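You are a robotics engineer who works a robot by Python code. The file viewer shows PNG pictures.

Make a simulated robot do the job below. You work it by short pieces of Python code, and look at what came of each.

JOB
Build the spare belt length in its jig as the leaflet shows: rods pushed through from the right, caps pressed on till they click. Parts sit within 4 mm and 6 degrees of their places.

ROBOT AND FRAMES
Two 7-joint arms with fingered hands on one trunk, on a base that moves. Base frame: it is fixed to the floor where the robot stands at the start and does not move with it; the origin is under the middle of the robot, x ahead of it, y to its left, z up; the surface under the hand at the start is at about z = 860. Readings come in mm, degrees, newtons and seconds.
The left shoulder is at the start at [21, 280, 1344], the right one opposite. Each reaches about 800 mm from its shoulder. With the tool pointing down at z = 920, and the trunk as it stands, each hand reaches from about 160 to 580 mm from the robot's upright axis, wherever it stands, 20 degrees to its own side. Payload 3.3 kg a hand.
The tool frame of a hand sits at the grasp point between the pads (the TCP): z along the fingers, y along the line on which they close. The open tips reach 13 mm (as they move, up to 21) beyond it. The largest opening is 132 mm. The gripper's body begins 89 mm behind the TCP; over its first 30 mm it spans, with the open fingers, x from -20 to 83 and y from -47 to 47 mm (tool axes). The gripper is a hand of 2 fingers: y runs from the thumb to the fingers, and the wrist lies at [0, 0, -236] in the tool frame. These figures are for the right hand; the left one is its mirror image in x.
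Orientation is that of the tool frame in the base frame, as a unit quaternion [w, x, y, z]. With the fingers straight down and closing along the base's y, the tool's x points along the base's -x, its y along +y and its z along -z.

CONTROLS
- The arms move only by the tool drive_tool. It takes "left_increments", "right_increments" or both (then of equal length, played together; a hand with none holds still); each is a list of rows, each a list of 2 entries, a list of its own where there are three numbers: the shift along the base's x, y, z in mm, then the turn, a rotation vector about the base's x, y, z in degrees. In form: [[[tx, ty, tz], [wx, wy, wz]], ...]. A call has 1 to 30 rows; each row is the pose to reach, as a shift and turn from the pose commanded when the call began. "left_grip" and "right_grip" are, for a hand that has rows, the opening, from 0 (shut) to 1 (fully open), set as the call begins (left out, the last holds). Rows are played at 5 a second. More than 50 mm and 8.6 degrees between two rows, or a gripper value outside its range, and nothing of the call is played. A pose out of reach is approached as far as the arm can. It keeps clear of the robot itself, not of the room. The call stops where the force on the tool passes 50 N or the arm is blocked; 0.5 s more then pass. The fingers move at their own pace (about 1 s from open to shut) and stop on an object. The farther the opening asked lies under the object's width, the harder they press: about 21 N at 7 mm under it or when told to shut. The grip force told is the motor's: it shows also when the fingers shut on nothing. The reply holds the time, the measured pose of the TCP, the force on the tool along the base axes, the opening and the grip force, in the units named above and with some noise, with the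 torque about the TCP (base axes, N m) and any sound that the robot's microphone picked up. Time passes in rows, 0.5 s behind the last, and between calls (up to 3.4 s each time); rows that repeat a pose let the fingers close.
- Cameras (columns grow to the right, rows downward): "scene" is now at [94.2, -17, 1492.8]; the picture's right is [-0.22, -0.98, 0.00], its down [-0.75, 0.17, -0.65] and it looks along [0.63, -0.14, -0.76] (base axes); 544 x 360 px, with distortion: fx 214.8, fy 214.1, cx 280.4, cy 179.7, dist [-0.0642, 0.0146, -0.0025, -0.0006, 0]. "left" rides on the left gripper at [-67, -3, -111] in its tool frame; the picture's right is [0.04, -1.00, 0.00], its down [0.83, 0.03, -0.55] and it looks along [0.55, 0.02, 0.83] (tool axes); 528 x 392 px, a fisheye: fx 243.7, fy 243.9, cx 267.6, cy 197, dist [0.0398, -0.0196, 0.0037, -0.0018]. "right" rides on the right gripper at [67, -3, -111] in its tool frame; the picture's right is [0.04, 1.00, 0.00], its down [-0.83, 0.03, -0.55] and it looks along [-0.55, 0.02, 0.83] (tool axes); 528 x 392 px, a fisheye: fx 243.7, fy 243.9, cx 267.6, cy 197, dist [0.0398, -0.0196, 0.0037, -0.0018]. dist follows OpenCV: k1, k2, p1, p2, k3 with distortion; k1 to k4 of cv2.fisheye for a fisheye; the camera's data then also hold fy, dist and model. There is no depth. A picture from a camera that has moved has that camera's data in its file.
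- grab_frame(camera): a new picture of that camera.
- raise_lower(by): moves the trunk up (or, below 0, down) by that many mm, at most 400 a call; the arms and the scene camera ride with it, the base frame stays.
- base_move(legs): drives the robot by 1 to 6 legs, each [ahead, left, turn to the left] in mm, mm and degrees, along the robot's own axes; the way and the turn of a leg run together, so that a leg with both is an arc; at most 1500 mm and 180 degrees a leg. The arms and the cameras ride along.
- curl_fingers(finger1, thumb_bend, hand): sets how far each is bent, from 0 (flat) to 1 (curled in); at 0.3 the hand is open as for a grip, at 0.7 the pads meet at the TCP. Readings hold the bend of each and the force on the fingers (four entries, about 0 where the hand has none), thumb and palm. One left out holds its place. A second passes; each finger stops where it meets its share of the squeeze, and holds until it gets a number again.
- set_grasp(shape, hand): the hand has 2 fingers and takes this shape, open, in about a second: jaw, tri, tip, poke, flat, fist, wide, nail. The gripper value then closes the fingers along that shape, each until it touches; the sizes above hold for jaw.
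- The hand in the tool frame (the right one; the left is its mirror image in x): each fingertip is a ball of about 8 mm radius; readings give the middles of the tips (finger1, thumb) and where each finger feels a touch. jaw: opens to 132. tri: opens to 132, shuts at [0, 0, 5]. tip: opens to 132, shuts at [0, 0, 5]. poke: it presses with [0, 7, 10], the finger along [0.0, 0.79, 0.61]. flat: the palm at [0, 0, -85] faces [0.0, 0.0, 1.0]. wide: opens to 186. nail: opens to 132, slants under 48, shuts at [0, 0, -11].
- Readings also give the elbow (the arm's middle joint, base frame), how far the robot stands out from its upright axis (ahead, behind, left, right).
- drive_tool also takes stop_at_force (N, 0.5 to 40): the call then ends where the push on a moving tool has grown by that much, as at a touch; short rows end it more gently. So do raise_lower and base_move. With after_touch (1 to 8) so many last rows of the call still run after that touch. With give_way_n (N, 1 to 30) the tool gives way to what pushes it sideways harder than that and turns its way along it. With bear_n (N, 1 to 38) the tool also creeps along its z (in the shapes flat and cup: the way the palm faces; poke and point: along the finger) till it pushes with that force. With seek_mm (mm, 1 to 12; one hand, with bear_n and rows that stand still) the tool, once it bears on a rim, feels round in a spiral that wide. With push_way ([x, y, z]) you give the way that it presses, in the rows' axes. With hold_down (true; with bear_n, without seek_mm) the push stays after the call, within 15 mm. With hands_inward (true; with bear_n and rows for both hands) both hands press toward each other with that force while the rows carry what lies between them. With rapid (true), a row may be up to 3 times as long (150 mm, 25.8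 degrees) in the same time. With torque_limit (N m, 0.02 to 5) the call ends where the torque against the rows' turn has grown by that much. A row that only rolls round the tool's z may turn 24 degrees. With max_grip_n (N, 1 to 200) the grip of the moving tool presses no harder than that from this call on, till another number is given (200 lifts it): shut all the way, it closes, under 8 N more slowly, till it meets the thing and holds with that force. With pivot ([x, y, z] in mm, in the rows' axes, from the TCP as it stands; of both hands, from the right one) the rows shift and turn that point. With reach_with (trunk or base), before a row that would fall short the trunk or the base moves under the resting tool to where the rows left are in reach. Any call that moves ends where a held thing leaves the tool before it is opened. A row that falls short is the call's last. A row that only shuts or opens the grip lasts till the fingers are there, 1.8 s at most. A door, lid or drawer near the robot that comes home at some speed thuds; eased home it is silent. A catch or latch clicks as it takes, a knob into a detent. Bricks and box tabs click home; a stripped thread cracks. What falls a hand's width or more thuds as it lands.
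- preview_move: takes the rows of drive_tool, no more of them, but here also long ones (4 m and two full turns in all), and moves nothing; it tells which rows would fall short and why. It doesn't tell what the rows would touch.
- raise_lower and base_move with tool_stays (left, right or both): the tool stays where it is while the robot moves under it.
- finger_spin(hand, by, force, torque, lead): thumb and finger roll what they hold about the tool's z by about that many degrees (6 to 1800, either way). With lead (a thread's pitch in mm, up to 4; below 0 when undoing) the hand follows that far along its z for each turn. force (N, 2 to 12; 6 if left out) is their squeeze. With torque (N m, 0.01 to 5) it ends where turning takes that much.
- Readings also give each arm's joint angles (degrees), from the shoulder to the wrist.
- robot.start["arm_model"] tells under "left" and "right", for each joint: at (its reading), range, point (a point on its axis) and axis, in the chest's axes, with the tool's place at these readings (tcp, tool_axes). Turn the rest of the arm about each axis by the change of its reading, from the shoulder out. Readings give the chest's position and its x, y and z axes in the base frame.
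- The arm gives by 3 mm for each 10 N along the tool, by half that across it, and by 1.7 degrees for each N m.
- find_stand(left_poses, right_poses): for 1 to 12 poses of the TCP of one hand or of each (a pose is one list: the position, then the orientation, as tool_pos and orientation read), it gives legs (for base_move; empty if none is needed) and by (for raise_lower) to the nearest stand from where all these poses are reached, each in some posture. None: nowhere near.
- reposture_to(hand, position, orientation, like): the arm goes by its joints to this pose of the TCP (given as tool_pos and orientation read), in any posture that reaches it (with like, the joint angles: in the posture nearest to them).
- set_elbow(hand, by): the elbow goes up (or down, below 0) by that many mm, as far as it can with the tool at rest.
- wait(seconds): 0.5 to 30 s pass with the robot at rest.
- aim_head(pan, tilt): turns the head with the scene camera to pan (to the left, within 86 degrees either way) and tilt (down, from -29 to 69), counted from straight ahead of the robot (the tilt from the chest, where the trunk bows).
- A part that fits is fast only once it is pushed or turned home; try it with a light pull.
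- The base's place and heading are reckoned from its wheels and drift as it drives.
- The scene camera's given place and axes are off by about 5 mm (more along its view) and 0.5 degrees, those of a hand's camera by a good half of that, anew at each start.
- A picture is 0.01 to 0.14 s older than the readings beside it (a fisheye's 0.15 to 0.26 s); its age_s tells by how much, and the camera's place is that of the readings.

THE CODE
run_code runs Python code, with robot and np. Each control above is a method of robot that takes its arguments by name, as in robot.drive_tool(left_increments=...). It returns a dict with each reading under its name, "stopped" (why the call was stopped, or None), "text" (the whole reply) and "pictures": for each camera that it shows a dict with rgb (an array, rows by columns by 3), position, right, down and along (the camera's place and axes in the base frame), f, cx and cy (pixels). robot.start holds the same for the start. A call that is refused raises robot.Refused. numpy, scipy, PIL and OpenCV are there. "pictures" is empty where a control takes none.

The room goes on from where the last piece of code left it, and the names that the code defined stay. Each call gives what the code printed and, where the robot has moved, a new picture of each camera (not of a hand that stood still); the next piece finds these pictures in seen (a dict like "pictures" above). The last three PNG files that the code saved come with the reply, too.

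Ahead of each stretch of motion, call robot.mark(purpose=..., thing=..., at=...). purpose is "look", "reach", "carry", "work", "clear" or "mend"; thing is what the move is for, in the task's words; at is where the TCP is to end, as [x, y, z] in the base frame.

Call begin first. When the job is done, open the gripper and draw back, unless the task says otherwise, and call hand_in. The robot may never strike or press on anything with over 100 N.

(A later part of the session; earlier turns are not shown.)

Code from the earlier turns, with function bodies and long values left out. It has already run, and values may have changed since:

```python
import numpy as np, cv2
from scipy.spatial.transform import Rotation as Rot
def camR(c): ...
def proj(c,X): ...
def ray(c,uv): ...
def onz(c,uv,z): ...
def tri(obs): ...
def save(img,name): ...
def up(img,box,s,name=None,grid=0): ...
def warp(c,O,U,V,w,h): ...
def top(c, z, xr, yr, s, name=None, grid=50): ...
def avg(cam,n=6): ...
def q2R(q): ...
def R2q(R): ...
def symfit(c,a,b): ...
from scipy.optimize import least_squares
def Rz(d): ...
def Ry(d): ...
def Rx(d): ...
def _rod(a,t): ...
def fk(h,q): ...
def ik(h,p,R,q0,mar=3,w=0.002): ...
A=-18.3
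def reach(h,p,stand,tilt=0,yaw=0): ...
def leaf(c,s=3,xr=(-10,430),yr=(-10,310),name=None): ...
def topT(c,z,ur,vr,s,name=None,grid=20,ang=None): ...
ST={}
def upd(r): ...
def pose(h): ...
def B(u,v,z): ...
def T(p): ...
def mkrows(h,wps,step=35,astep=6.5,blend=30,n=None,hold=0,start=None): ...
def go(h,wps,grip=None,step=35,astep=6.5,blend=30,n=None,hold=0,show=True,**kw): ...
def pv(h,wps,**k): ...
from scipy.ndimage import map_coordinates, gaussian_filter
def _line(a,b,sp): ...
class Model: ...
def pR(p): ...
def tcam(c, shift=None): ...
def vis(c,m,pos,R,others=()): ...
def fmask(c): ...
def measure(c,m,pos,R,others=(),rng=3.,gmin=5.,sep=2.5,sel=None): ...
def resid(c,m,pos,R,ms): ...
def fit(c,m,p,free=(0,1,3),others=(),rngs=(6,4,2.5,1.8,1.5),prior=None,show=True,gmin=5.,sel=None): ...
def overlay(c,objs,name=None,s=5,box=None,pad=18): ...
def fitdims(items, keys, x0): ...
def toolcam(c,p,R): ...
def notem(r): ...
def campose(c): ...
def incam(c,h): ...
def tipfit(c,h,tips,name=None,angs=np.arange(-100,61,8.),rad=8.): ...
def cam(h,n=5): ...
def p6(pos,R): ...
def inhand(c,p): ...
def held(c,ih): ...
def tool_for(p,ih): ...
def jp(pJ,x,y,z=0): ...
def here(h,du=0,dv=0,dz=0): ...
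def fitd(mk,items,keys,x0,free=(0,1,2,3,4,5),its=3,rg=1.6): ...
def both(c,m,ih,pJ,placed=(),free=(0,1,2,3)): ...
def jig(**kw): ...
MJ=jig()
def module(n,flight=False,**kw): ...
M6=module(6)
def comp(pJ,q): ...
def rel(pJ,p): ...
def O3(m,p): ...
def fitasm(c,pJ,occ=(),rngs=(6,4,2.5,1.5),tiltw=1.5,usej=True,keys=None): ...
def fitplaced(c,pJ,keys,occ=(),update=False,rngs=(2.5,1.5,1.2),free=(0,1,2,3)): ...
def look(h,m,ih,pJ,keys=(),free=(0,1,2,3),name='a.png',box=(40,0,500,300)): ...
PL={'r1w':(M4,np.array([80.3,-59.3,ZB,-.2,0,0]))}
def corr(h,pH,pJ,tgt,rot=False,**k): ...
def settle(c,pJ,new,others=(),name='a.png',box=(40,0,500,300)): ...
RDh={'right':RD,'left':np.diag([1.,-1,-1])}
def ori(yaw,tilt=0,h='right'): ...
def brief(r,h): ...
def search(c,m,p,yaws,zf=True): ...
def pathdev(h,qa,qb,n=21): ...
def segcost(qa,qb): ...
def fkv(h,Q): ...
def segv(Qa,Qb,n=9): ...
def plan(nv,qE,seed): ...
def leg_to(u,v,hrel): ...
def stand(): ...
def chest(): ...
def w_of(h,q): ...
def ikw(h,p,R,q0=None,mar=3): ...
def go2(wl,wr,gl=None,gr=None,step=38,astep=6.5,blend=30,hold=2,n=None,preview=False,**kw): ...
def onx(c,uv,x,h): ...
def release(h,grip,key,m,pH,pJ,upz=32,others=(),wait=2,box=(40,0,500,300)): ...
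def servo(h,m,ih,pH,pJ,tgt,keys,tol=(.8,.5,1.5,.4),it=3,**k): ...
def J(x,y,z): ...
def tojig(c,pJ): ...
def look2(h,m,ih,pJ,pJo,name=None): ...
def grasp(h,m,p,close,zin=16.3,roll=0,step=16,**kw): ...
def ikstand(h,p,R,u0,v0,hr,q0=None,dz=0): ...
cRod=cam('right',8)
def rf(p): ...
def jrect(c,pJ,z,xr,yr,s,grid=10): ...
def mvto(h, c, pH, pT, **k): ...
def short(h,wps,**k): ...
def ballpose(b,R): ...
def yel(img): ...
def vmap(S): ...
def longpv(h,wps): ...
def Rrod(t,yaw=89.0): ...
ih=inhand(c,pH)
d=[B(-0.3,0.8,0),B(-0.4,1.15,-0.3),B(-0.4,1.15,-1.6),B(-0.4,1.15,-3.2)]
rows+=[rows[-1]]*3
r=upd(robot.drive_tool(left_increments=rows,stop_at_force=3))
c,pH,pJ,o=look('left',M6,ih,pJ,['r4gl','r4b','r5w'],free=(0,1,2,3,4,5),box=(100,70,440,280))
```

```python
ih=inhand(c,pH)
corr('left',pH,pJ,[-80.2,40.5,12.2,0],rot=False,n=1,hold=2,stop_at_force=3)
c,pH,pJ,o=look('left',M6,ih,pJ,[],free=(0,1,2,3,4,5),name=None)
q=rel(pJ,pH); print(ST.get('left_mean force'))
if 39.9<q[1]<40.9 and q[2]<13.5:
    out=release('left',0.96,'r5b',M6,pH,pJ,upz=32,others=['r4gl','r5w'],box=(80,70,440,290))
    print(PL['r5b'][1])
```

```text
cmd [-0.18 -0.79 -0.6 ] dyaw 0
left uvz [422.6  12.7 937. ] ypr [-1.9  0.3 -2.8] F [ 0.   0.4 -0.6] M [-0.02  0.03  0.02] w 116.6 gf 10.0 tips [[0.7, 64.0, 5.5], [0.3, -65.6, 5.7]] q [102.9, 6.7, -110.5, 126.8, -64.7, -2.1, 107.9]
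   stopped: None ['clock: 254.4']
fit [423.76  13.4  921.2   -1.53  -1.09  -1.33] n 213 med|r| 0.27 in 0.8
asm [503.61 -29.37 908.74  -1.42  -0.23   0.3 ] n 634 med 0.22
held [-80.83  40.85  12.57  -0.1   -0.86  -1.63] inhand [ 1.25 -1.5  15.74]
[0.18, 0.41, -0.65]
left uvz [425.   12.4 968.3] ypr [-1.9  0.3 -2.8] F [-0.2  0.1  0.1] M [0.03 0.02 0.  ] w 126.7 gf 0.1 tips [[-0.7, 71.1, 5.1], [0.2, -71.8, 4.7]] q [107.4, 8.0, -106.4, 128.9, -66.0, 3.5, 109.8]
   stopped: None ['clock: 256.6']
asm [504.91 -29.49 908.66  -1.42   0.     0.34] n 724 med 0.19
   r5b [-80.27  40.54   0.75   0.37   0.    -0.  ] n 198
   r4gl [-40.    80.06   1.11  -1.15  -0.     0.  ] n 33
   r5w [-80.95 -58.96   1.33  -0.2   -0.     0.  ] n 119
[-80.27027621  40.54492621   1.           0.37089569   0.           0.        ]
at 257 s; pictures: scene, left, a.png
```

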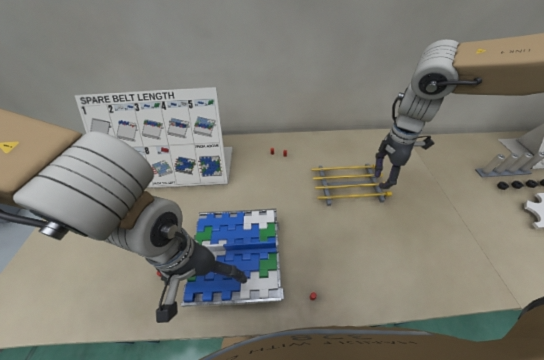

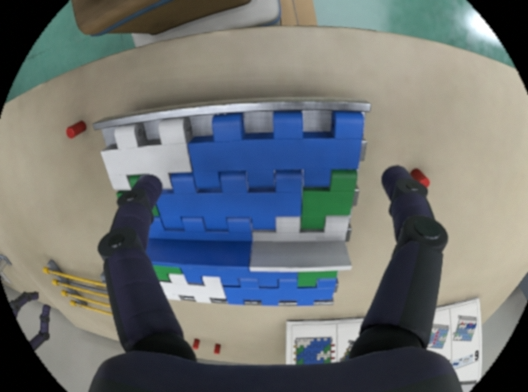

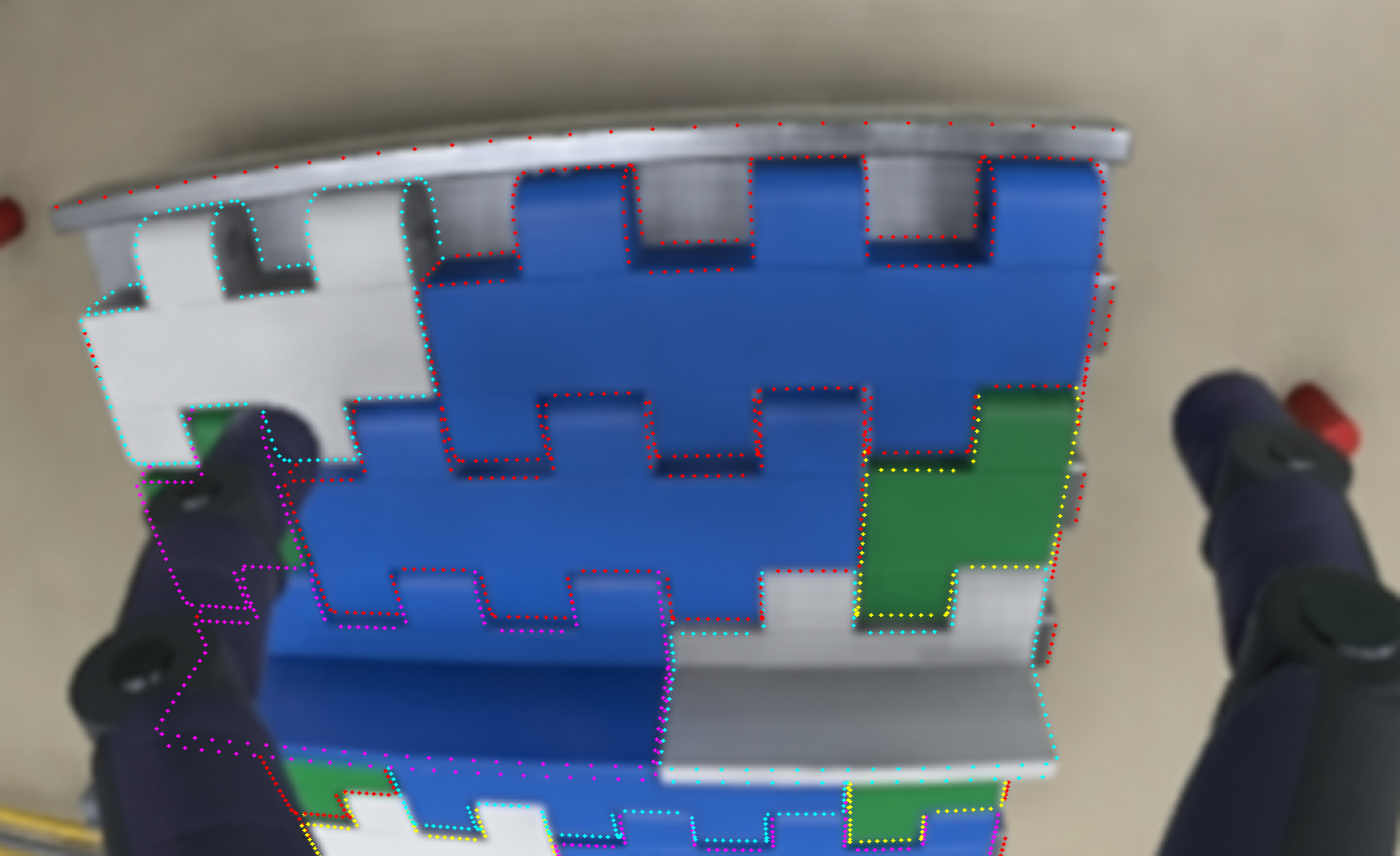

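```python
cRodE=cam('right',14)
up(cRodE['rgb'],(170,220,300,290),9,'a.png',grid=10)
up(cRodE['rgb'],(180,40,300,110),9,'b.png',grid=10)
up(cRod['rgb'],(290,230,380,300),12,'c.png',grid=10)
import inspect
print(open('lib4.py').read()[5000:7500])
```

```text
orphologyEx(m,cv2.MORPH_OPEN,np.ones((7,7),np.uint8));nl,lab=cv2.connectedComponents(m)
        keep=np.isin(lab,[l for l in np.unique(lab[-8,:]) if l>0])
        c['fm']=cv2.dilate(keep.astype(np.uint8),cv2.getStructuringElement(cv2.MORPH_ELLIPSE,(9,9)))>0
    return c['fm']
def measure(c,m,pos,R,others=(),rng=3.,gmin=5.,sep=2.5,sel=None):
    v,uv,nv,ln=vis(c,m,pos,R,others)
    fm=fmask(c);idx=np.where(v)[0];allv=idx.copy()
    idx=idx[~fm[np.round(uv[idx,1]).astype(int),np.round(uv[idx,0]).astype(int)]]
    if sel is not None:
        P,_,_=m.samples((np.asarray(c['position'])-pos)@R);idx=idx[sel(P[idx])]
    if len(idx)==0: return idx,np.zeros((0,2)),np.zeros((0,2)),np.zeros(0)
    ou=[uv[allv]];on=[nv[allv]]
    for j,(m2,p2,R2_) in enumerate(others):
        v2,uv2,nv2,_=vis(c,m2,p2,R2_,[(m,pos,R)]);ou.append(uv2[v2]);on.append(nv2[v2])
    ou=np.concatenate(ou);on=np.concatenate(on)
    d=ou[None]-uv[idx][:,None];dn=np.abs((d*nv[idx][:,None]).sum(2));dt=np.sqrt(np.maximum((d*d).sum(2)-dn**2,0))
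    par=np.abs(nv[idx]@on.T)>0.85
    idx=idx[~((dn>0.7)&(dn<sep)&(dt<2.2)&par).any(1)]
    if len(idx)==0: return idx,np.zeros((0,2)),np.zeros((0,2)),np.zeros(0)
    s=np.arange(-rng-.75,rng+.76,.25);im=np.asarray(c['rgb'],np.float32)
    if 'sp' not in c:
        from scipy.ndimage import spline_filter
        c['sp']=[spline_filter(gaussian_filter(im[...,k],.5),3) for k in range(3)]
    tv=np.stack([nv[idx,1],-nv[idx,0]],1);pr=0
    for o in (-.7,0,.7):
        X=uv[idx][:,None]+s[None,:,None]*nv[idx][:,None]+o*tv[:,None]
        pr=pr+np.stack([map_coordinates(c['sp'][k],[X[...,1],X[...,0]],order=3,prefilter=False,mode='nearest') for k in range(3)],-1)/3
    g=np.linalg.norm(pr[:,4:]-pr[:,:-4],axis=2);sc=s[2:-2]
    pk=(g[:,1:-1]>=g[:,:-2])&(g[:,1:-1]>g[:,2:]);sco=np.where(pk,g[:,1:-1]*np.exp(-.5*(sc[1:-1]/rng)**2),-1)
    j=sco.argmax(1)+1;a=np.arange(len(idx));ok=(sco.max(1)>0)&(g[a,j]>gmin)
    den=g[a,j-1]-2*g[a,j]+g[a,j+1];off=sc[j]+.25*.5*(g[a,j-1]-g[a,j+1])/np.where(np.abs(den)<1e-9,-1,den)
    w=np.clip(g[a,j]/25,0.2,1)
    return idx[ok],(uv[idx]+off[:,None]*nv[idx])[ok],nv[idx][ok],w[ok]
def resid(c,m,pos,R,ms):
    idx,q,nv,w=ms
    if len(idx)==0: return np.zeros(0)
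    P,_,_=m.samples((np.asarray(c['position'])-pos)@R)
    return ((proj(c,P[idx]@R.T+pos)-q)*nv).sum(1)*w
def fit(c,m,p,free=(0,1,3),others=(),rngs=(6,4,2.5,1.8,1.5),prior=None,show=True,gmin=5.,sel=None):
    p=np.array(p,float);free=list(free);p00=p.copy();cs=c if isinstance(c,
at 257 s; pictures: a.png, b.png, c.png
```

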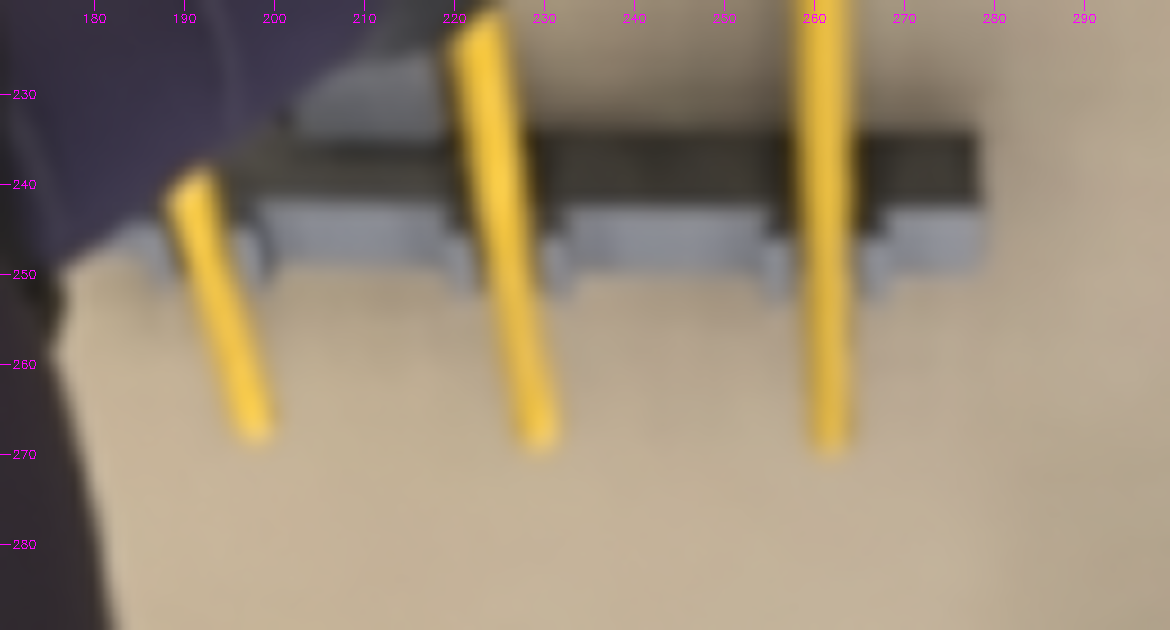

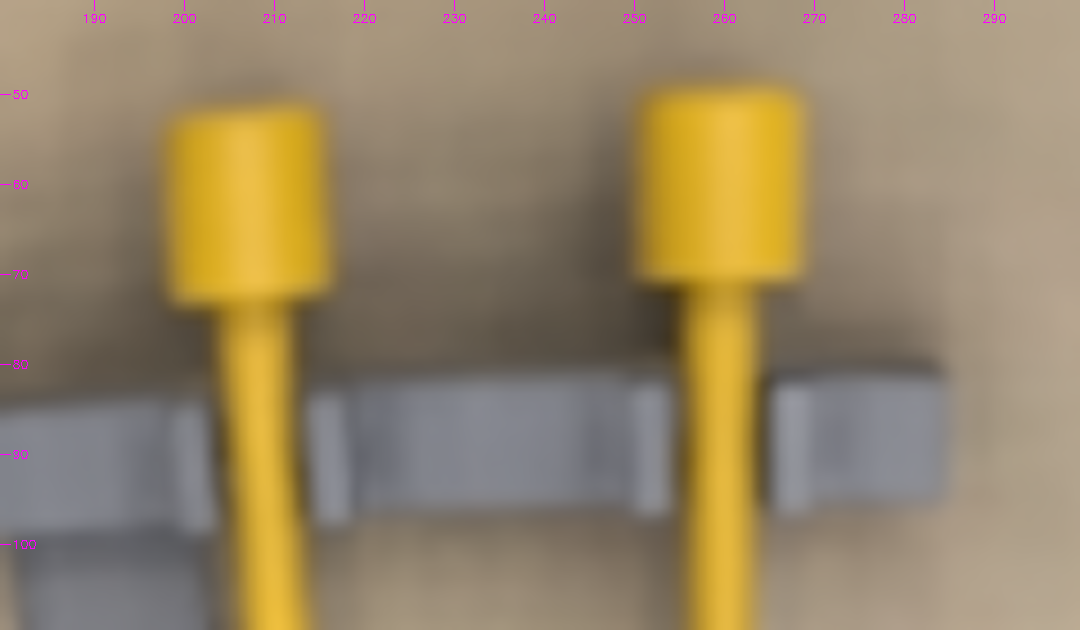

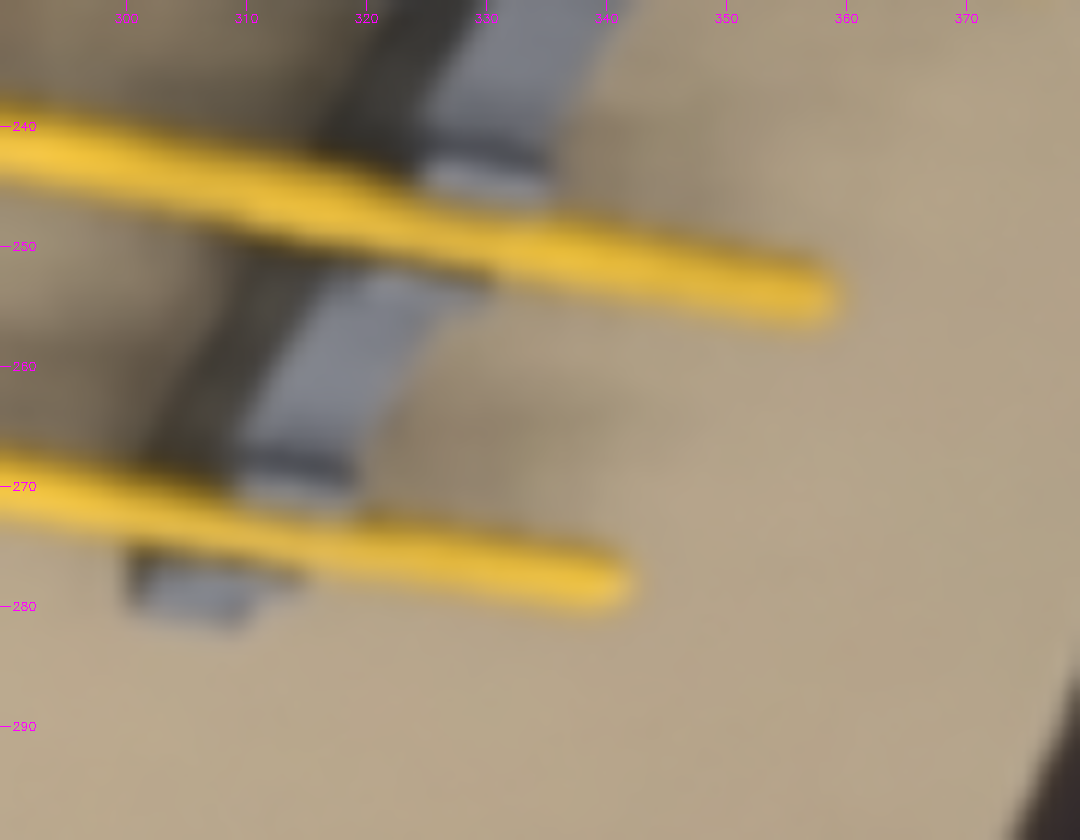

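```python
def Rpress(phi,psi=0,top=True):
    # tool for the left hand: cap axis a=-v; tool z at phi from a, rising to the left; camera on top or under
    t=np.array([0,-np.cos(np.radians(phi)),-np.sin(np.radians(phi))]); nup=np.array([0,-np.sin(np.radians(phi)),np.cos(np.radians(phi))])
    x=-nup if top else nup   # left camera sits at -x
    R=np.stack([x,np.cross(t,x),t],1)
    return Rz(A)@Ry(psi)@R
def Rpick(phi,az,under=True):
    # fingers point along azimuth az (table), phi from the vertical
    R=Rz(A+az)@Ry(-phi)@RDh['left']
    return R if under else R@Rz(180)
rng_=np.random.default_rng(0)
def iks(h,p,R,S=None,seeds=None):
    out=[]
    for q0 in seeds:
        q,e=(ikw(h,p,R,np.array(q0,float)) if S is None else ikstand(h,p,R,*S,np.array(q0,float)))
        if e<.5: out.append(q.round(0))
    return out
seeds=[[90,40,-110,100,-50,20,q7] for q7 in (-140,-40,60,150)]
for phi,topc in ((30,True),(20,True),(45,False),(55,False)):
    for psi in (0,-30,30):
        for u in (445,565):
            o=iks('left',B(u,90,920),Rpress(phi,psi,topc),None,seeds)
            print(phi,topc,psi,u,o[:1],o[-1:])
```

```text
30 True 0 445 [array([ 60.,  63., -93., 106., -33.,  32., 123.])] [array([  72.,   62., -111.,  106.,  -22.,   33.,  127.])]
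30 True 0 565 [array([ 65.,  42., -84.,  70., -51.,  43., 113.])] [array([  74.,   44., -107.,   75.,  -27.,   48.,  129.])]
30 True -30 445 [array([ 17.,  67., -51., 114., -31.,  21.,  91.])] [array([  66.,   70., -116.,  114.,   -2.,   23.,   99.])]
30 True -30 565 [array([ 38.,  48., -51.,  86., -50.,  25.,  86.])] [array([  68.,   54., -107.,   91.,   -7.,   33.,  108.])]
30 True 30 445 [array([ 62.,  50., -89.,  85., -56.,  48., 135.])] [array([  72.,   50., -108.,   88.,  -39.,   52.,  145.])]
30 True 30 565 [array([  77.,   27., -135.,   49.,   22.,   77., -169.])] [array([  77.,   25., -121.,   47.,  -28.,   78.,  151.])]
20 True 0 445 [array([ 52.,  61., -90.,  97., -29.,  44., 118.])] [array([  64.,   61., -109.,   98.,  -15.,   45.,  125.])]
20 True 0 565 [array([ 61.,  38., -84.,  58., -52.,  57., 105.])] [array([  67.,   41., -103.,   66.,  -22.,   60.,  127.])]
20 True -30 445 [array([ 27.,  64., -63., 102., -29.,  37.,  87.])] [array([  60.,   65., -113.,  103.,    1.,   39.,   99.])]
20 True -30 565 [array([ 42.,  42., -53.,  68., -59.,  40.,  73.])] [array([  62.,   49., -103.,   77.,   -5.,   50.,  107.])]
20 True 30 445 [array([ 53.,  51., -83.,  82., -53.,  54., 132.])] [array([  64.,   53., -104.,   85.,  -31.,   58.,  145.])]
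20 True 30 565 [array([  67.,   30., -123.,   44.,   24.,   81., -169.])] [array([  70.,   28., -113.,   44.,  -25.,   81.,  151.])]
45 False 0 445 [array([  75.,   62., -103.,  116.,  -38.,   15.,  -46.])] [array([  97.,   56., -135.,  117.,  -19.,   17.,  -41.])]
45 False 0 565 [array([ 72.,  43., -88.,  83., -54.,  27., -56.])] [array([  90.,   41., -123.,   87.,  -24.,   34.,  -40.])]
45 False -30 445 [array([  68.,   73., -114.,  129.,   -9.,   -3.,  -79.])] [array([  74.,   72., -122.,  129.,   -6.,   -3.,  -78.])]
45 False -30 565 [array([ 65.,  58., -94., 106., -22.,   7., -71.])] [array([  83.,   54., -122.,  106.,   -6.,    8.,  -64.])]
45 False 30 445 [array([ 71.,  44., -92.,  88., -66.,  39., -41.])] [array([  93.,   40., -133.,   94.,  -27.,   48.,  -23.])]
45 False 30 565 [array([  83.,   13., -129.,   38.,  -53.,   78.,  -47.])] [array([  87.,   20., -136.,   52.,  -20.,   74.,  -18.])]
55 False 0 445 [array([  82.,   57., -104.,  122.,  -45.,    6.,  -37.])] [array([  97.,   53., -126.,  122.,  -32.,    7.,  -35.])]
55 False 0 565 [array([ 78.,  40., -92.,  88., -57.,  18., -49.])] [array([  97.,   36., -127.,   92.,  -28.,   26.,  -34.])]
55 False -30 445 [array([  71.,   71., -114.,  137.,  -13.,  -22.,  -74.])] [array([  74.,   70., -119.,  137.,  -11.,  -22.,  -74.])]
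55 False -30 565 [array([ 64.,  57., -89., 114., -31., -10., -66.])] [array([  86.,   53., -121.,  114.,  -14.,   -8.,  -60.])]
55 False 30 445 [array([ 77.,  39., -96.,  89., -70.,  35., -38.])] [array([ 101.,   32., -141.,   96.,  -25.,   46.,  -17.])]
55 False 30 565 [array([  87.,    7., -136.,   38.,  -54.,   77.,  -46.])] [array([  91.,   13., -142.,   52.,  -26.,   74.,  -21.])]
at 257 s; pictures: none, as the robot has not moved
```

```python
ROD=dict(r=3.0,L=220.,R=6.6,H=15.5)
def ychr(c):
    if 'yc' not in c:
        im=np.asarray(c['rgb'],np.float32); c['yc']=gaussian_filter((im[...,0]+im[...,1])/2-im[...,2],.4)/(gaussian_filter(im.sum(2)/3,.4)+60)*200
    return c['yc']
def rod_dir(q): return np.array([-np.sin(np.radians(q[3]))*np.cos(np.radians(q[4])),np.cos(np.radians(q[3]))*np.cos(np.radians(q[4])),np.sin(np.radians(q[4]))])
def _prof(Y,p,n,s,w=(-.7,0,.7)):
    t=np.array([n[1],-n[0]]); return np.mean([map_coordinates(Y,[p[1]+s*n[1]+o*t[1],p[0]+s*n[0]+o*t[0]],order=3,mode='nearest') for o in w],0)
def _cross(pr,s,i,step,lev):
    while 0<i<len(s)-1 and pr[i]>lev: i+=step
    if pr[i]>lev: return None
    j=i-step; return s[j]+(s[i]-s[j])*(pr[j]-lev)/(pr[j]-pr[i])
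def rod_meas(c,q,rg,srange=(6,214),tip=True,head=True,ymin=55):
    Y=ychr(c); P=np.array(q[:3]); d=rod_dir(q); o=np.asarray(c['position']); H,W=Y.shape; fm=fmask(c); out=[]
    def ok(uv): return 6<uv[0]<W-7 and 6<uv[1]<H-7 and not fm[int(round(uv[1])),int(round(uv[0]))]
    ss=list(np.arange(srange[0],srange[1],4.))+([ROD['L']+4,ROD['L']+8,ROD['L']+12] if head else [])
    for s_ in ss:
        X=P-s_*d; uv=proj(c,X); 
        if not ok(uv): continue
        t=proj(c,X+d)-uv; t/=np.linalg.norm(t); n=np.array([-t[1],t[0]]); rp=(ROD['r'] if s_<ROD['L'] else ROD['R'])/np.linalg.norm(X-o)*c['f']
        if not(ok(uv+n*(rp+1)) and ok(uv-n*(rp+1))): continue
        s=np.arange(-rg-rp-4,rg+rp+4.01,.2); pr=_prof(Y,uv,n,s); i=np.argmax(np.where(np.abs(s)<=rg+.3,pr,-1e9))
        if pr[i]<ymin: continue
        e=[]
        for st in (-1,1):
            seg=pr[(s*st>s[i]*st)&(np.abs(s-s[i])<2*rp+3)]
            if len(seg)==0: e.append(None); continue
            e.append(_cross(pr,s,i,st,(pr[i]+max(seg.min(),15))/2))
        if None in e or abs((e[1]-e[0])-2*rp)>max(2.,.5*rp): continue
        out.append(('c',s_,uv+n*(e[0]+e[1])/2,n,(e[1]-e[0])/2/rp))
    ends=([('t',0.,1)] if tip else [])+([('h',ROD['L']+ROD['H'],-1)] if head else [])
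    for k,s_,sg in ends:
        uv=rod_end(c,q,k)
        if not ok(uv): continue
        X=P-s_*d; t=(proj(c,X+sg*d)-proj(c,X)); t/=np.linalg.norm(t); n=np.array([-t[1],t[0]])
        near=[m for m in out if abs(m[1]-s_)<20]
        if not near: continue
        uv=uv+n*np.median([(m[2]-proj(c,P-m[1]*d))@n for m in near])
        s=np.arange(-rg-5,rg+5.01,.2); pr=_prof(Y,uv,t,s,(-.4,0,.4)); top_=np.median(pr[:12])
        if top_<ymin: continue
        e=_cross(pr,s,5,1,(top_+max(pr[-12:].min(),15))/2)
        if e is not None: out.append((k,s_,uv+t*e,t,1))
    return out
def rod_end(c,q,k):
    P=np.array(q[:3]); d=rod_dir(q); o=np.asarray(c['position'])
    if k=='t':
        C=P-ROD['r']*d; w=(C-o)/np.linalg.norm(C-o); e=d-(d@w)*w; return proj(c,C+ROD['r']*e/np.linalg.norm(e))
    C=P-(ROD['L']+ROD['H'])*d; w=(C-o)/np.linalg.norm(C-o); e=w-(w@d)*d; e/=np.linalg.norm(e)
    return proj(c,C+ROD['R']*e*(1 if w@d>0 else -1))
def rod_res(c,q,ms):
    P=np.array(q[:3]); d=rod_dir(q); r=[]
    for k,s_,uv,n,w in ms: r.append(((proj(c,P-s_*d) if k=='c' else rod_end(c,q,k))-uv)@n*(.5 if k=='c' else 1.5))
    return np.array(r)
def rodfit(cs,q,extra=None,rgs=(6,3,2),show=True,**k):
    q=np.array(q,float); cs=cs if isinstance(cs,list) else [cs]
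    for rg in rgs:
        mss=[rod_meas(c,q,rg,**k) for c in cs]
        f=lambda x: np.concatenate([rod_res(c,x,ms) for c,ms in zip(cs,mss)]+[np.atleast_1d(extra(x)) if extra else []])
        s=least_squares(f,q,loss='soft_l1',f_scale=.4); q=s.x
    if show:
        for c,ms in zip(cs,mss):
            r=rod_res(c,q,ms); print('rod',q.round(2),'n',len(ms),'med',np.median(np.abs(r)).round(2) if len(r) else None,'ends',[(m[0],round(x/1.5,2)) for m,x in zip(ms,r) if m[0]!='c'],'w',np.round(np.median([m[4] for m in ms if m[0]=='c' and m[1]<ROD['L']] or [0]),2),np.round([m[4] for m in ms if m[0]=='c' and m[1]>ROD['L']],2))
    return q
def rod_draw(c,qs,name,box,s=5,objs=None):
    im=overlay(c,objs,None,s=s,box=box) if objs else up(c['rgb'],box,s); s=im.shape[1]/(box[2]-box[0])
    for q in qs:
        P=np.array(q[:3]); d=rod_dir(q)
        pts=[proj(c,P-x*d) for x in np.arange(0,236,5.)]+[rod_end(c,q,'t'),rod_end(c,q,'h')]
        for i,uv in enumerate(pts): cv2.circle(im,(int(round(((uv[0]-box[0]+.5)*s-.5)*16)),int(round(((uv[1]-box[1]+.5)*s-.5)*16))),26,(0,0,255) if i<len(pts)-2 else (255,0,0),-1,cv2.LINE_AA,4)
    save(im,name)
RQ=[]
for u in (667,707,747,787):
    best=None
    for du in (-8,-4,0,4):
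        q=np.array([u+du,-270,881.5,-.7,0]); n=len(rod_meas(cRodE,q,4))
        if best is None or n>best[0]: best=(n,q)
    RQ.append(rodfit(cRodE,best[1],extra=lambda x:[x[4]*20,(x[2]-881.5)*.2],rgs=(7,4,2)))
rod_draw(cRodE,RQ,'a.png',(90,30,320,300),s=4)
for az in (0,20,-20):
    c1=np.array([471,162,877.]); R=Rpick(35,az); pre=B(*c1)-R[:,2]*75
    print(az,short('left',[(here('left',0,40,8),None),(pre,R),(B(*c1)-R[:,2]*5,None),(B(*c1)+B(0,0,60),None),(B(445,105,922),Rpress(35))]))
```

```text
rod [ 667.71 -270.18  880.42   -1.31    0.  ] n 54 med 0.04 ends [('t', np.float64(0.03)), ('h', np.float64(0.01))] w 0.97 [1.09 1.09 1.08]
rod [ 707.58 -271.07  880.65   -1.29    0.  ] n 34 med 0.04 ends [('t', np.float64(0.02)), ('h', np.float64(0.01))] w 1.07 [1.12 1.11 1.11]
rod [ 747.13 -272.04  881.14   -1.27    0.  ] n 38 med 0.03 ends [('t', np.float64(0.01)), ('h', np.float64(0.0))] w 1.04 [1.14 1.13 1.12]
rod [ 786.39 -272.79  881.5    -1.14    0.  ] n 35 med 0.04 ends [('h', np.float64(-0.0))] w 1.06 [1.13 1.13 1.11]
0 left hand would fall short: row 4, 5, 6, 7, 8, 9, 10, 11, 12, 13, 14 (row 4: joint 4 at its end (1 is at the shoulder); short by 19.0 mm and 6.0 degre
20 left hand would fall short: row 4, 5, 6, 7, 8, 9, 10, 11, 12, 13, 14, 15 (row 4: joint 4 at its end (1 is at the shoulder); short by 6.0 mm and 2.0 de
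Traceback (most recent call last):
  File "code145", line 82, in <module>
    print(az,short('left',[(here('left',0,40,8),None),(pre,R),(B(*c1)-R[:,2]*5,None),(B(*c1)+B(0,0,60),None),(B(445,105,922),Rpress(35))]))
             ~~~~~^^^^^^^^^^^^^^^^^^^^^^^^^^^^^^^^^^^^^^^^^^^^^^^^^^^^^^^^^^^^^^^^^^^^^^^^^^^^^^^^^^^^^^^^^^^^^^^^^^^^^^^^^^^^^^^^^^^^^^^^
  File "code127", line 3, in short
    t=robot.preview_move(**{h+'_increments':mkrows(h,wps,**k)})['text'].split('\n')[0]; return t[:150]
      ~~~~~~~~~~~~~~~~~~^^^^^^^^^^^^^^^^^^^^^^^^^^^^^^^^^^^^^^^
Refused: the rows must be a list of 1 to 30 entries
at 257 s; pictures: scene, a.png
```

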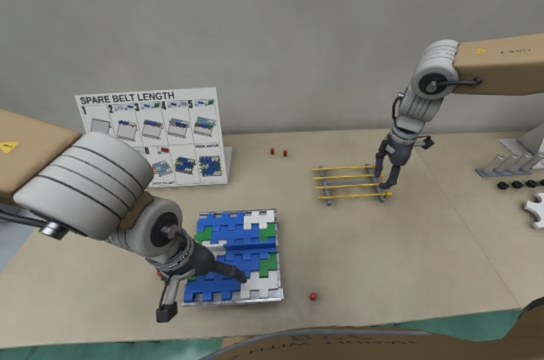

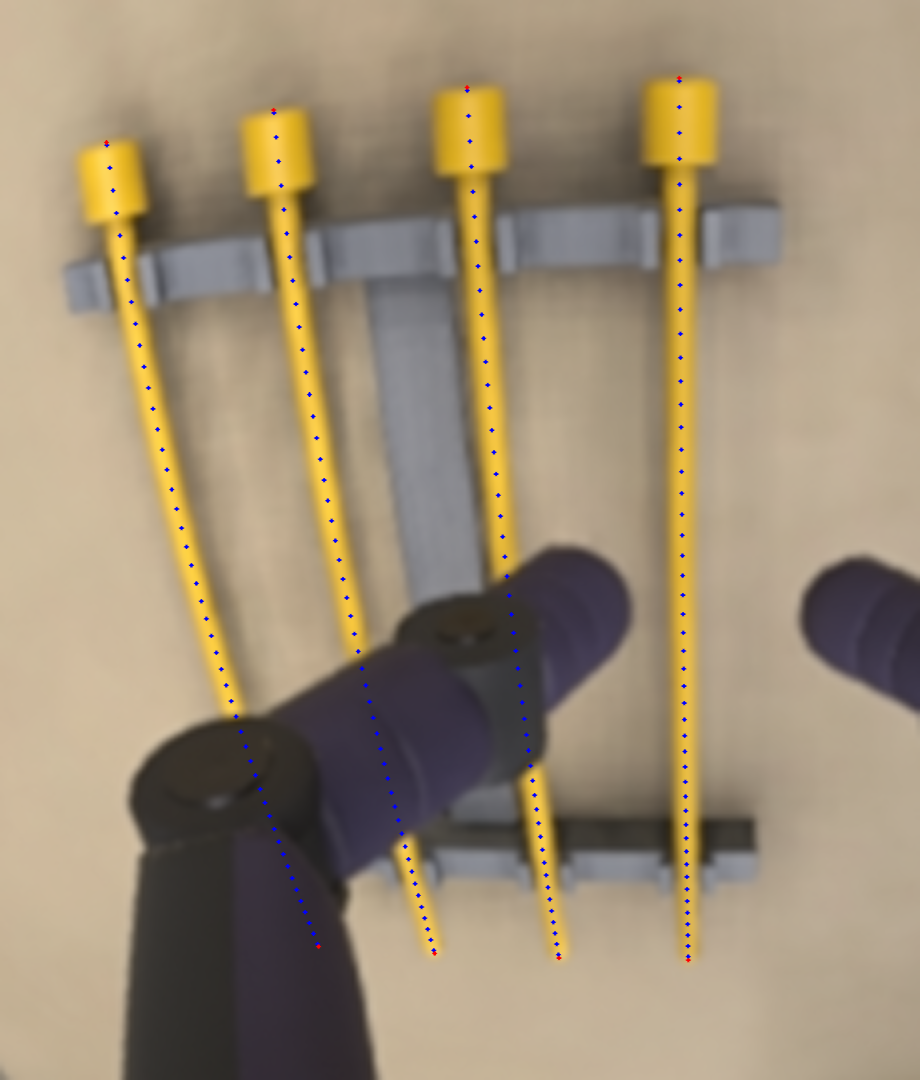

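```python
# joint fit: spacing 40, one height, unknown length
mss=[rod_meas(cRodE,q,2) for q in RQ]
def fj(x):
    ROD['L']=x[4]; r=[]
    for i,ms in enumerate(mss):
        a=np.radians(x[3]); q=np.array([x[0]+40*i*np.cos(a),x[1]+40*i*np.sin(a),x[2],x[3],0]); r.append(rod_res(cRodE,q,[m for m in ms if m[0]!='c' or m[1]<215]))
    return np.concatenate(r)
ROD.update(R=7.0,H=16.)
s=least_squares(fj,[667.7,-270,880,-1.3,220]); print(s.x.round(2),np.abs(s.fun).mean().round(3)); ROD['L']=float(s.x[4])
a=np.radians(s.x[3]); RQ=[np.array([s.x[0]+40*i*np.cos(a),s.x[1]+40*i*np.sin(a),s.x[2],s.x[3],0]) for i in range(4)]
vs=np.pi*9*ROD['L']; vh=np.pi*49*16; print('com from tip',(vs*ROD['L']/2+vh*(ROD['L']+8))/(vs+vh))
SG=138.
def rod_tool(q,t=0,sg=None,ballz=5.3):
    R=Rz(A+q[3])@Ry(-t)@Rz(90)@RDh['right']; g=np.array(q[:3])-(SG if sg is None else sg)*rod_dir(q)
    return B(*g)-ballz*R[:,2],R
pg,Rg=rod_tool(RQ[0])
wr=[(pg+B(0,-3,28),Rg),(pg,Rg)]
wl=[(here('left',0,45,22),None),(B(440,255,1000),ori(0,0,'left'))]
print(go2(wl,wr,preview=True))
```

```text
[ 667.61 -269.55  880.15   -1.25  220.18] 0.062
com from tip 143.56426900294775
every row is in reach
left fingertips at the last pose, as now bent (base frame): [[473.0, 35.0, 995.0], [518.0, 171.0, 995.0]]
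right fingertips at the last pose, as now bent (base frame): [[486.0, -587.0, 880.0], [521.0, -600.0, 881.0]]
True
at 257 s; pictures: scene
```

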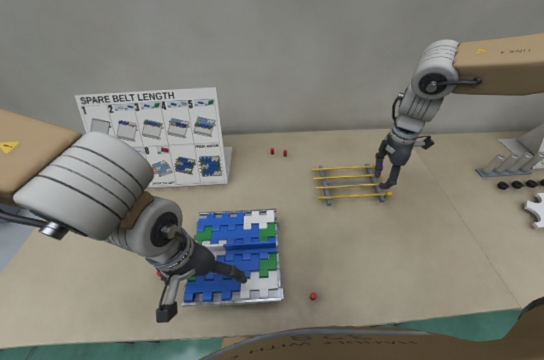

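```python
SG=141.; pg,Rg=rod_tool(RQ[0]); wr=[(pg+B(0,-3,28),Rg),(pg+B(0,0,1),Rg)]
robot.mark(purpose='reach',thing='yellow rod',at=[float(x) for x in pg])
r=go2(wl,wr,gl=0.3,gr=0.17,step=34,blend=20,hold=3)
c=cam('right',8)
def tipsT(c): return c['tp']+np.array(ST[c['hand']+'_fingertips'])@c['tR'].T
q=rodfit(c,RQ[0],extra=lambda x:[x[4]*5,(x[2]-880)*.1],rgs=(9,5,2.5))
q2=rodfit(c,RQ[1],extra=lambda x:[x[4]*5,(x[2]-880)*.1],rgs=(9,5,2.5))
print(tipsT(c).round(1), (q[:3]-SG*rod_dir(q)).round(1))
rod_draw(c,[q,q2],'a.png',(130,0,400,392),s=2.6)
```

```text
left uvz [ 438.6  253.4 1000.2] ypr [-0.  -0.1  0. ] F [-0.1  0.1  0.3] M [-0.02 -0.01  0.01] w 40.3 gf 0.2 tips [[-0.4, 26.6, 5.0], [0.3, -29.4, 5.1]] q [122.2, 55.0, -121.9, 132.1, -74.4, 9.3, 65.6]
right uvz [ 664.5 -407.9  886.8] ypr [88.5  0.  -0.4] F [-0.1  0.2  0.1] M [-0.01 -0.03  0.  ] w 21.2 gf 0.1 tips [[0.0, 18.8, 6.1], [-1.1, -18.9, 4.7]] q [98.1, 37.9, -124.5, 84.4, -60.4, 8.1, -33.7]
   stopped: None ['clock: 259.8']
rod [ 668.18 -267.91  880.     -1.3     0.  ] n 54 med 0.04 ends [('t', np.float64(-0.0))] w 0.95 [1.09]
rod [ 708.57 -267.98  880.02   -1.34   -0.  ] n 39 med 0.05 ends [('t', np.float64(-0.0))] w 1.05 [1.13 1.13]
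[[ 645.7 -407.4  880.6]
 [ 683.4 -407.3  882.2]] [ 665.  -408.9  880. ]
at 260 s; pictures: scene, right, left, a.png
```

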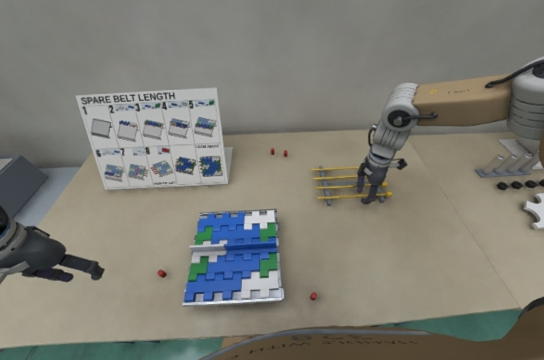

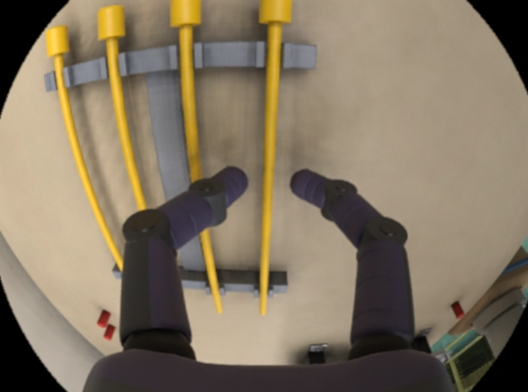

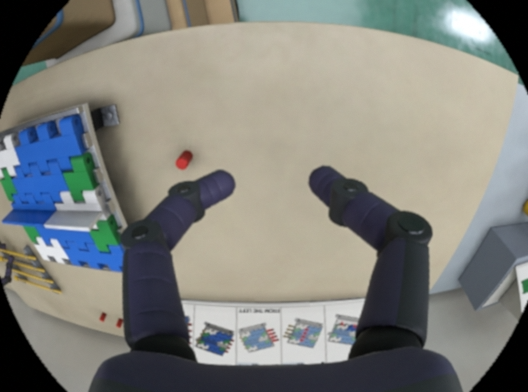

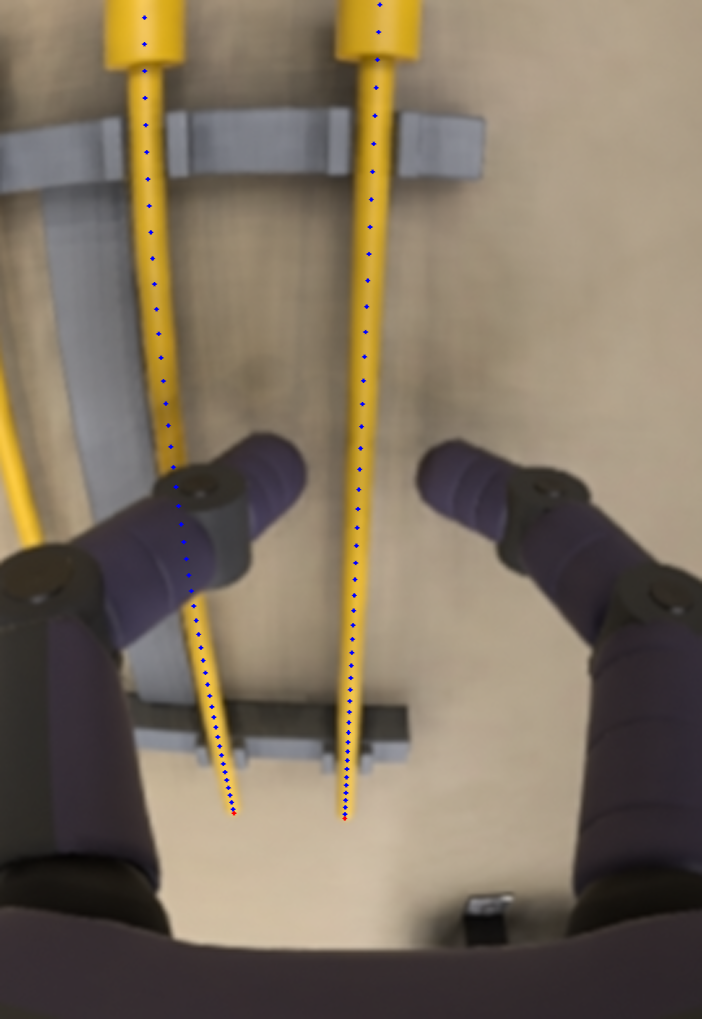

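```python
_rod_meas0=rod_meas; _rod_end0=rod_end
def rod_end(c,q,k):
    if k in 'th': return _rod_end0(c,q,k)
    P=np.array(q[:3]); d=rod_dir(q); o=np.asarray(c['position']); C=P-ROD['L']*d
    w=(C-o)/np.linalg.norm(C-o); e=w-(w@d)*d; e/=np.linalg.norm(e); l=np.cross(e,d)*(5.2 if k=='u' else -5.2)
    return proj(c,C+l+np.sqrt(ROD['R']**2-5.2**2)*e*(1 if w@d<0 else -1))
def rod_meas(c,q,rg,srange=(6,214),tip=True,head=True,ymin=55):
    out=_rod_meas0(c,q,rg,srange,tip,head,ymin)
    if not head: return out
    Y=ychr(c); P=np.array(q[:3]); d=rod_dir(q); H,W=Y.shape; fm=fmask(c); X=P-ROD['L']*d
    if 7/np.linalg.norm(X-c['position'])*c['f']<7: return out
    near=[m for m in out if m[0]=='c' and abs(m[1]-ROD['L'])<20]
    for k in 'uw':
        uv=rod_end(c,q,k)
        if not near or not(3<uv[0]<W-4 and 5<uv[1]<H-6) or fm[int(uv[1]),int(uv[0])]: continue
        t=proj(c,X+d)-proj(c,X); t/=np.linalg.norm(t); n=np.array([-t[1],t[0]])
        uv=uv+n*np.median([(m[2]-proj(c,P-m[1]*d))@n for m in near])
        s=np.arange(-rg-5,rg+5.01,.2); pr=_prof(Y,uv,t,s,(-.4,0,.4)); top_=np.median(pr[:12])
        if top_<ymin: continue
        e=_cross(pr,s,5,1,(top_+max(pr[-12:].min(),15))/2)
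        if e is not None: out.append((k,ROD['L'],uv+t*e,t,1))
    return out
q=rodfit(c,q,extra=lambda x:[x[4]*5],rgs=(5,2.5))
q2=rodfit(c,q2,extra=lambda x:[x[4]*5],rgs=(5,2.5))
print(tipsT(c).round(1), (q[:3]-SG*rod_dir(q)).round(1))
for i in range(2): print(rodfit(cRodE,RQ[i],extra=lambda x:[x[4]*5],rgs=(4,2.5),show=True))
print(tipfit(c,'right',ST['right_fingertips']))
```

```text
rod [ 668.16 -268.21  880.17   -1.29   -0.  ] n 56 med 0.04 ends [('t', np.float64(0.0)), ('u', np.float64(-0.77)), ('w', np.float64(0.77))] w 0.95 [1.09]
rod [ 708.34 -269.08  880.63   -1.34   -0.  ] n 41 med 0.04 ends [('t', np.float64(0.0)), ('u', np.float64(-0.0)), ('w', np.float64(0.0))] w 1.06 [1.13 1.13]
[[ 645.7 -407.4  880.6]
 [ 683.4 -407.3  882.2]] [ 665.  -409.2  880.2]
rod [ 667.74 -269.22  879.65   -1.3    -0.01] n 56 med 0.04 ends [('t', np.float64(0.04)), ('h', np.float64(-0.37)), ('u', np.float64(-0.49)), ('w', np.float64(-0.0))] w 0.98 [1.02 1.02 1.02]
[ 667.74474143 -269.22100023  879.65312012   -1.30448153   -0.00818355]
rod [ 707.81 -269.96  879.82   -1.29   -0.01] n 36 med 0.06 ends [('t', np.float64(0.05)), ('h', np.float64(-0.56)), ('u', np.float64(-0.19)), ('w', np.float64(-0.12))] w 1.08 [1.05 1.04 1.04]
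[ 707.80526554 -269.96183463  879.82370978   -1.29212901   -0.00891838]
tips appear shifted by [  5.96  -0.19 -10.74] radius 8.29 res 0.36
[  5.9580745   -0.18830482 -10.74158198]
at 260 s; pictures: none, as the robot has not moved
```

```python
g=q[:3]-SG*rod_dir(q); g[2]=880.4; bc=c['tp']+c['tR'][:,2]*5.1; dv=g-bc; print(dv.round(2))
r=go('right',[(here('right',*dv),None)],grip=0.0,n=1,hold=5,max_grip_n=8)
print(ST['text'][ST['text'].find('right_tool_pos'):ST['text'].find('right_joint')])
c=cam('right',8)
q=rodfit(c,q,extra=lambda x:[x[4]*2],rgs=(5,2.5))
def rod_in(c,q): return (np.array(q[:3])-c['tp'])@c['tR'], rod_dir(q)@c['tR']
def rod_out(c,ri):
    d=c['tR']@ri[1]; return np.r_[c['tp']+c['tR']@ri[0],np.degrees(np.arctan2(-d[0],d[1])),np.degrees(np.arcsin(d[2]))]
ri=rod_in(c,q); print(ri)
rod_draw(c,[q],'a.png',(180,0,360,350),s=3)
```

```text
[ 0.47 -1.29 -1.3 ]
right uvz [ 664.7 -408.9  885.1] ypr [88.5  0.  -0.4] F [-0.  -0.3  0.3] M [ 0.01 -0.02 -0.03] w 1.5 gf 8.4 tips [[-0.6, 8.4, 4.2], [-0.3, -9.6, 5.0]] q [97.9, 38.0, -124.5, 84.2, -60.3, 8.2, -33.9]
   stopped: None ['clock: 261.3']
right_tool_pos: [502.7, -596.9, 885.1]
right_orientation: [0.002, -0.575, 0.818, -0.003]
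right_ft_force: [-0.3, 0.8, -0.4]
right_mean force: [-0.1, -0.27, 0.29]
right_moment: [0.0, -0.02, -0.03]
right_width: 1.5
right_finger_force: 8.4
right_shape: jaw
right_bend: [0.7, 0.69]
right_finger forces: [7.0, 0.0, 0.0, 0.0, 6.8, 0.0]
right_fingertips: [[-0.6, 8.4, 4.2], [-0.3, -9.6, 5.0]]
right_touch: [[-0.3, 2.7, 5.9], [0.4, -3.2, 6.1]]

rod [ 668.65 -269.3   880.6    -1.38   -0.  ] n 51 med 0.04 ends [('t', np.float64(0.0)), ('u', np.float64(-0.42)), ('w', np.float64(0.42))] w 0.97 [1.08]
(array([-139.62743575,   -0.29094095,    4.48193932]), array([-0.999998  ,  0.00199177, -0.00019182]))
at 261 s; pictures: scene, right, a.png
```

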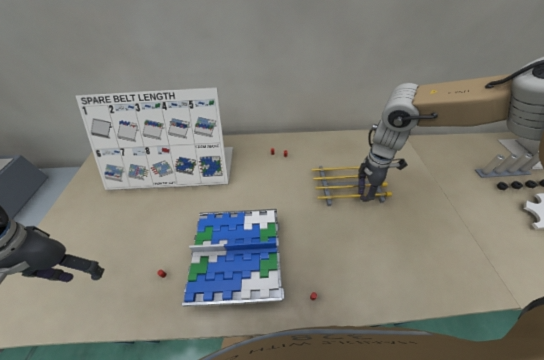

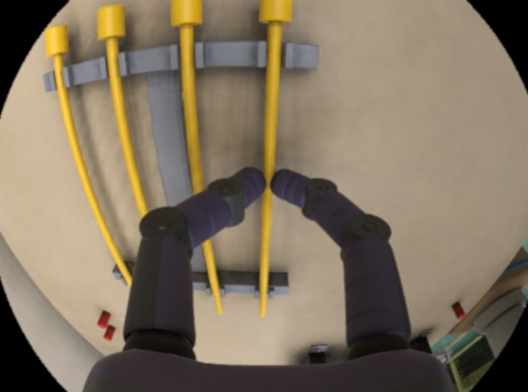

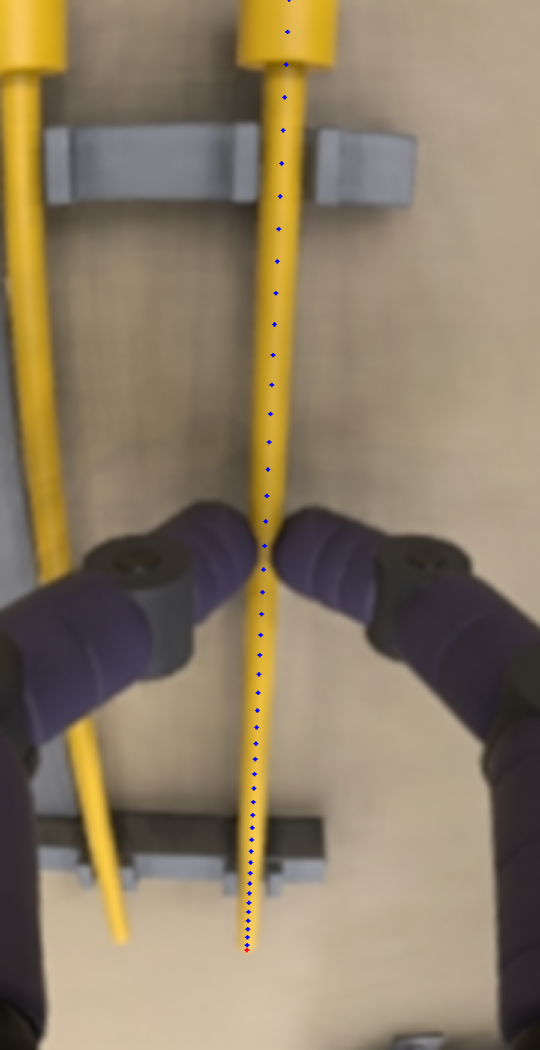

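```python
def Jt(x,y,z): return np.array(pJ[:3])+pR(pJ)@np.array([x,y,z],float)
def rod_goal(ri,tip,yaw,pitch=0,R0=None):
    # tool pose that puts the held rod's tip at 'tip' (table frame) with that direction, hand upright
    R=Rz(yaw+90)@RDh['right']; d=R@ri[1]; dt=rod_dir([0,0,0,yaw,pitch])
    Q=Rot.align_vectors([dt],[d])[0].as_matrix(); R=Q@R
    return B(*(np.array(tip)-R@ri[0])),Rz(A)@R
pJ[4:]=0
goal=rod_goal(ri,Jt(60,-114,9),pJ[3])
wps=[(here('right',0,0,28),None),(goal[0]+B(12,-30,2),goal[1]),goal]
print(short('right',wps))
robot.mark(purpose='carry',thing='yellow rod',at=[float(x) for x in goal[0]])
r=go('right',wps,step=28,blend=18,hold=3)
c=cam('right',10)
q=rodfit(c,rod_out(c,ri),extra=lambda x:[((rod_in(c,x)[0]+rod_in(c,x)[1]*(-139.6))[2]-ri[0][2])*1.0],rgs=(9,5,2.5))
print(rod_in(c,q))
pJn=fitasm(c,pJ,rngs=(6,4,2.5,1.5))
print('tip in jig',((q[:3]-pJn[:3])@pR(pJn)).round(2))
rod_draw(c,[q],'a.png',(130,240,400,380),s=5,objs=[(MJ,pJn)]+[(PL[k][0],comp(pJn,PL[k][1])) for k in PL])
up(c['rgb'],(215,285,315,360),12,'b.png',grid=10)
```

```text
every row is in reach
right uvz [ 555.8 -284.8  922.9] ypr [88.5 -0.2  0.4] F [-0.1  0.3  0.1] M [ 0.02  0.02 -0.02] w 1.5 gf 7.9 tips [[-0.6, 8.4, 4.2], [-0.3, -9.6, 5.0]] q [101.8, 28.5, -115.2, 115.0, -67.6, 0.9, 3.8]
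   stopped: None ['clock: 263.6']
rod [ 559.53 -145.67  921.64   -1.38    1.32] n 50 med 0.02 ends [('t', np.float64(0.0)), ('u', np.float64(0.04)), ('w', np.float64(-0.04))] w 0.92 [1.05]
(array([-139.15513013,   -0.09650417,    1.67324835]), array([-0.99979529,  0.00213783, -0.0201196 ]))
asm [503.27 -29.85 909.43  -1.29   0.     0.39] n 456 med 0.2
tip in jig [  58.85 -114.43   13.01]
at 264 s; pictures: scene, right, a.png, b.png
```

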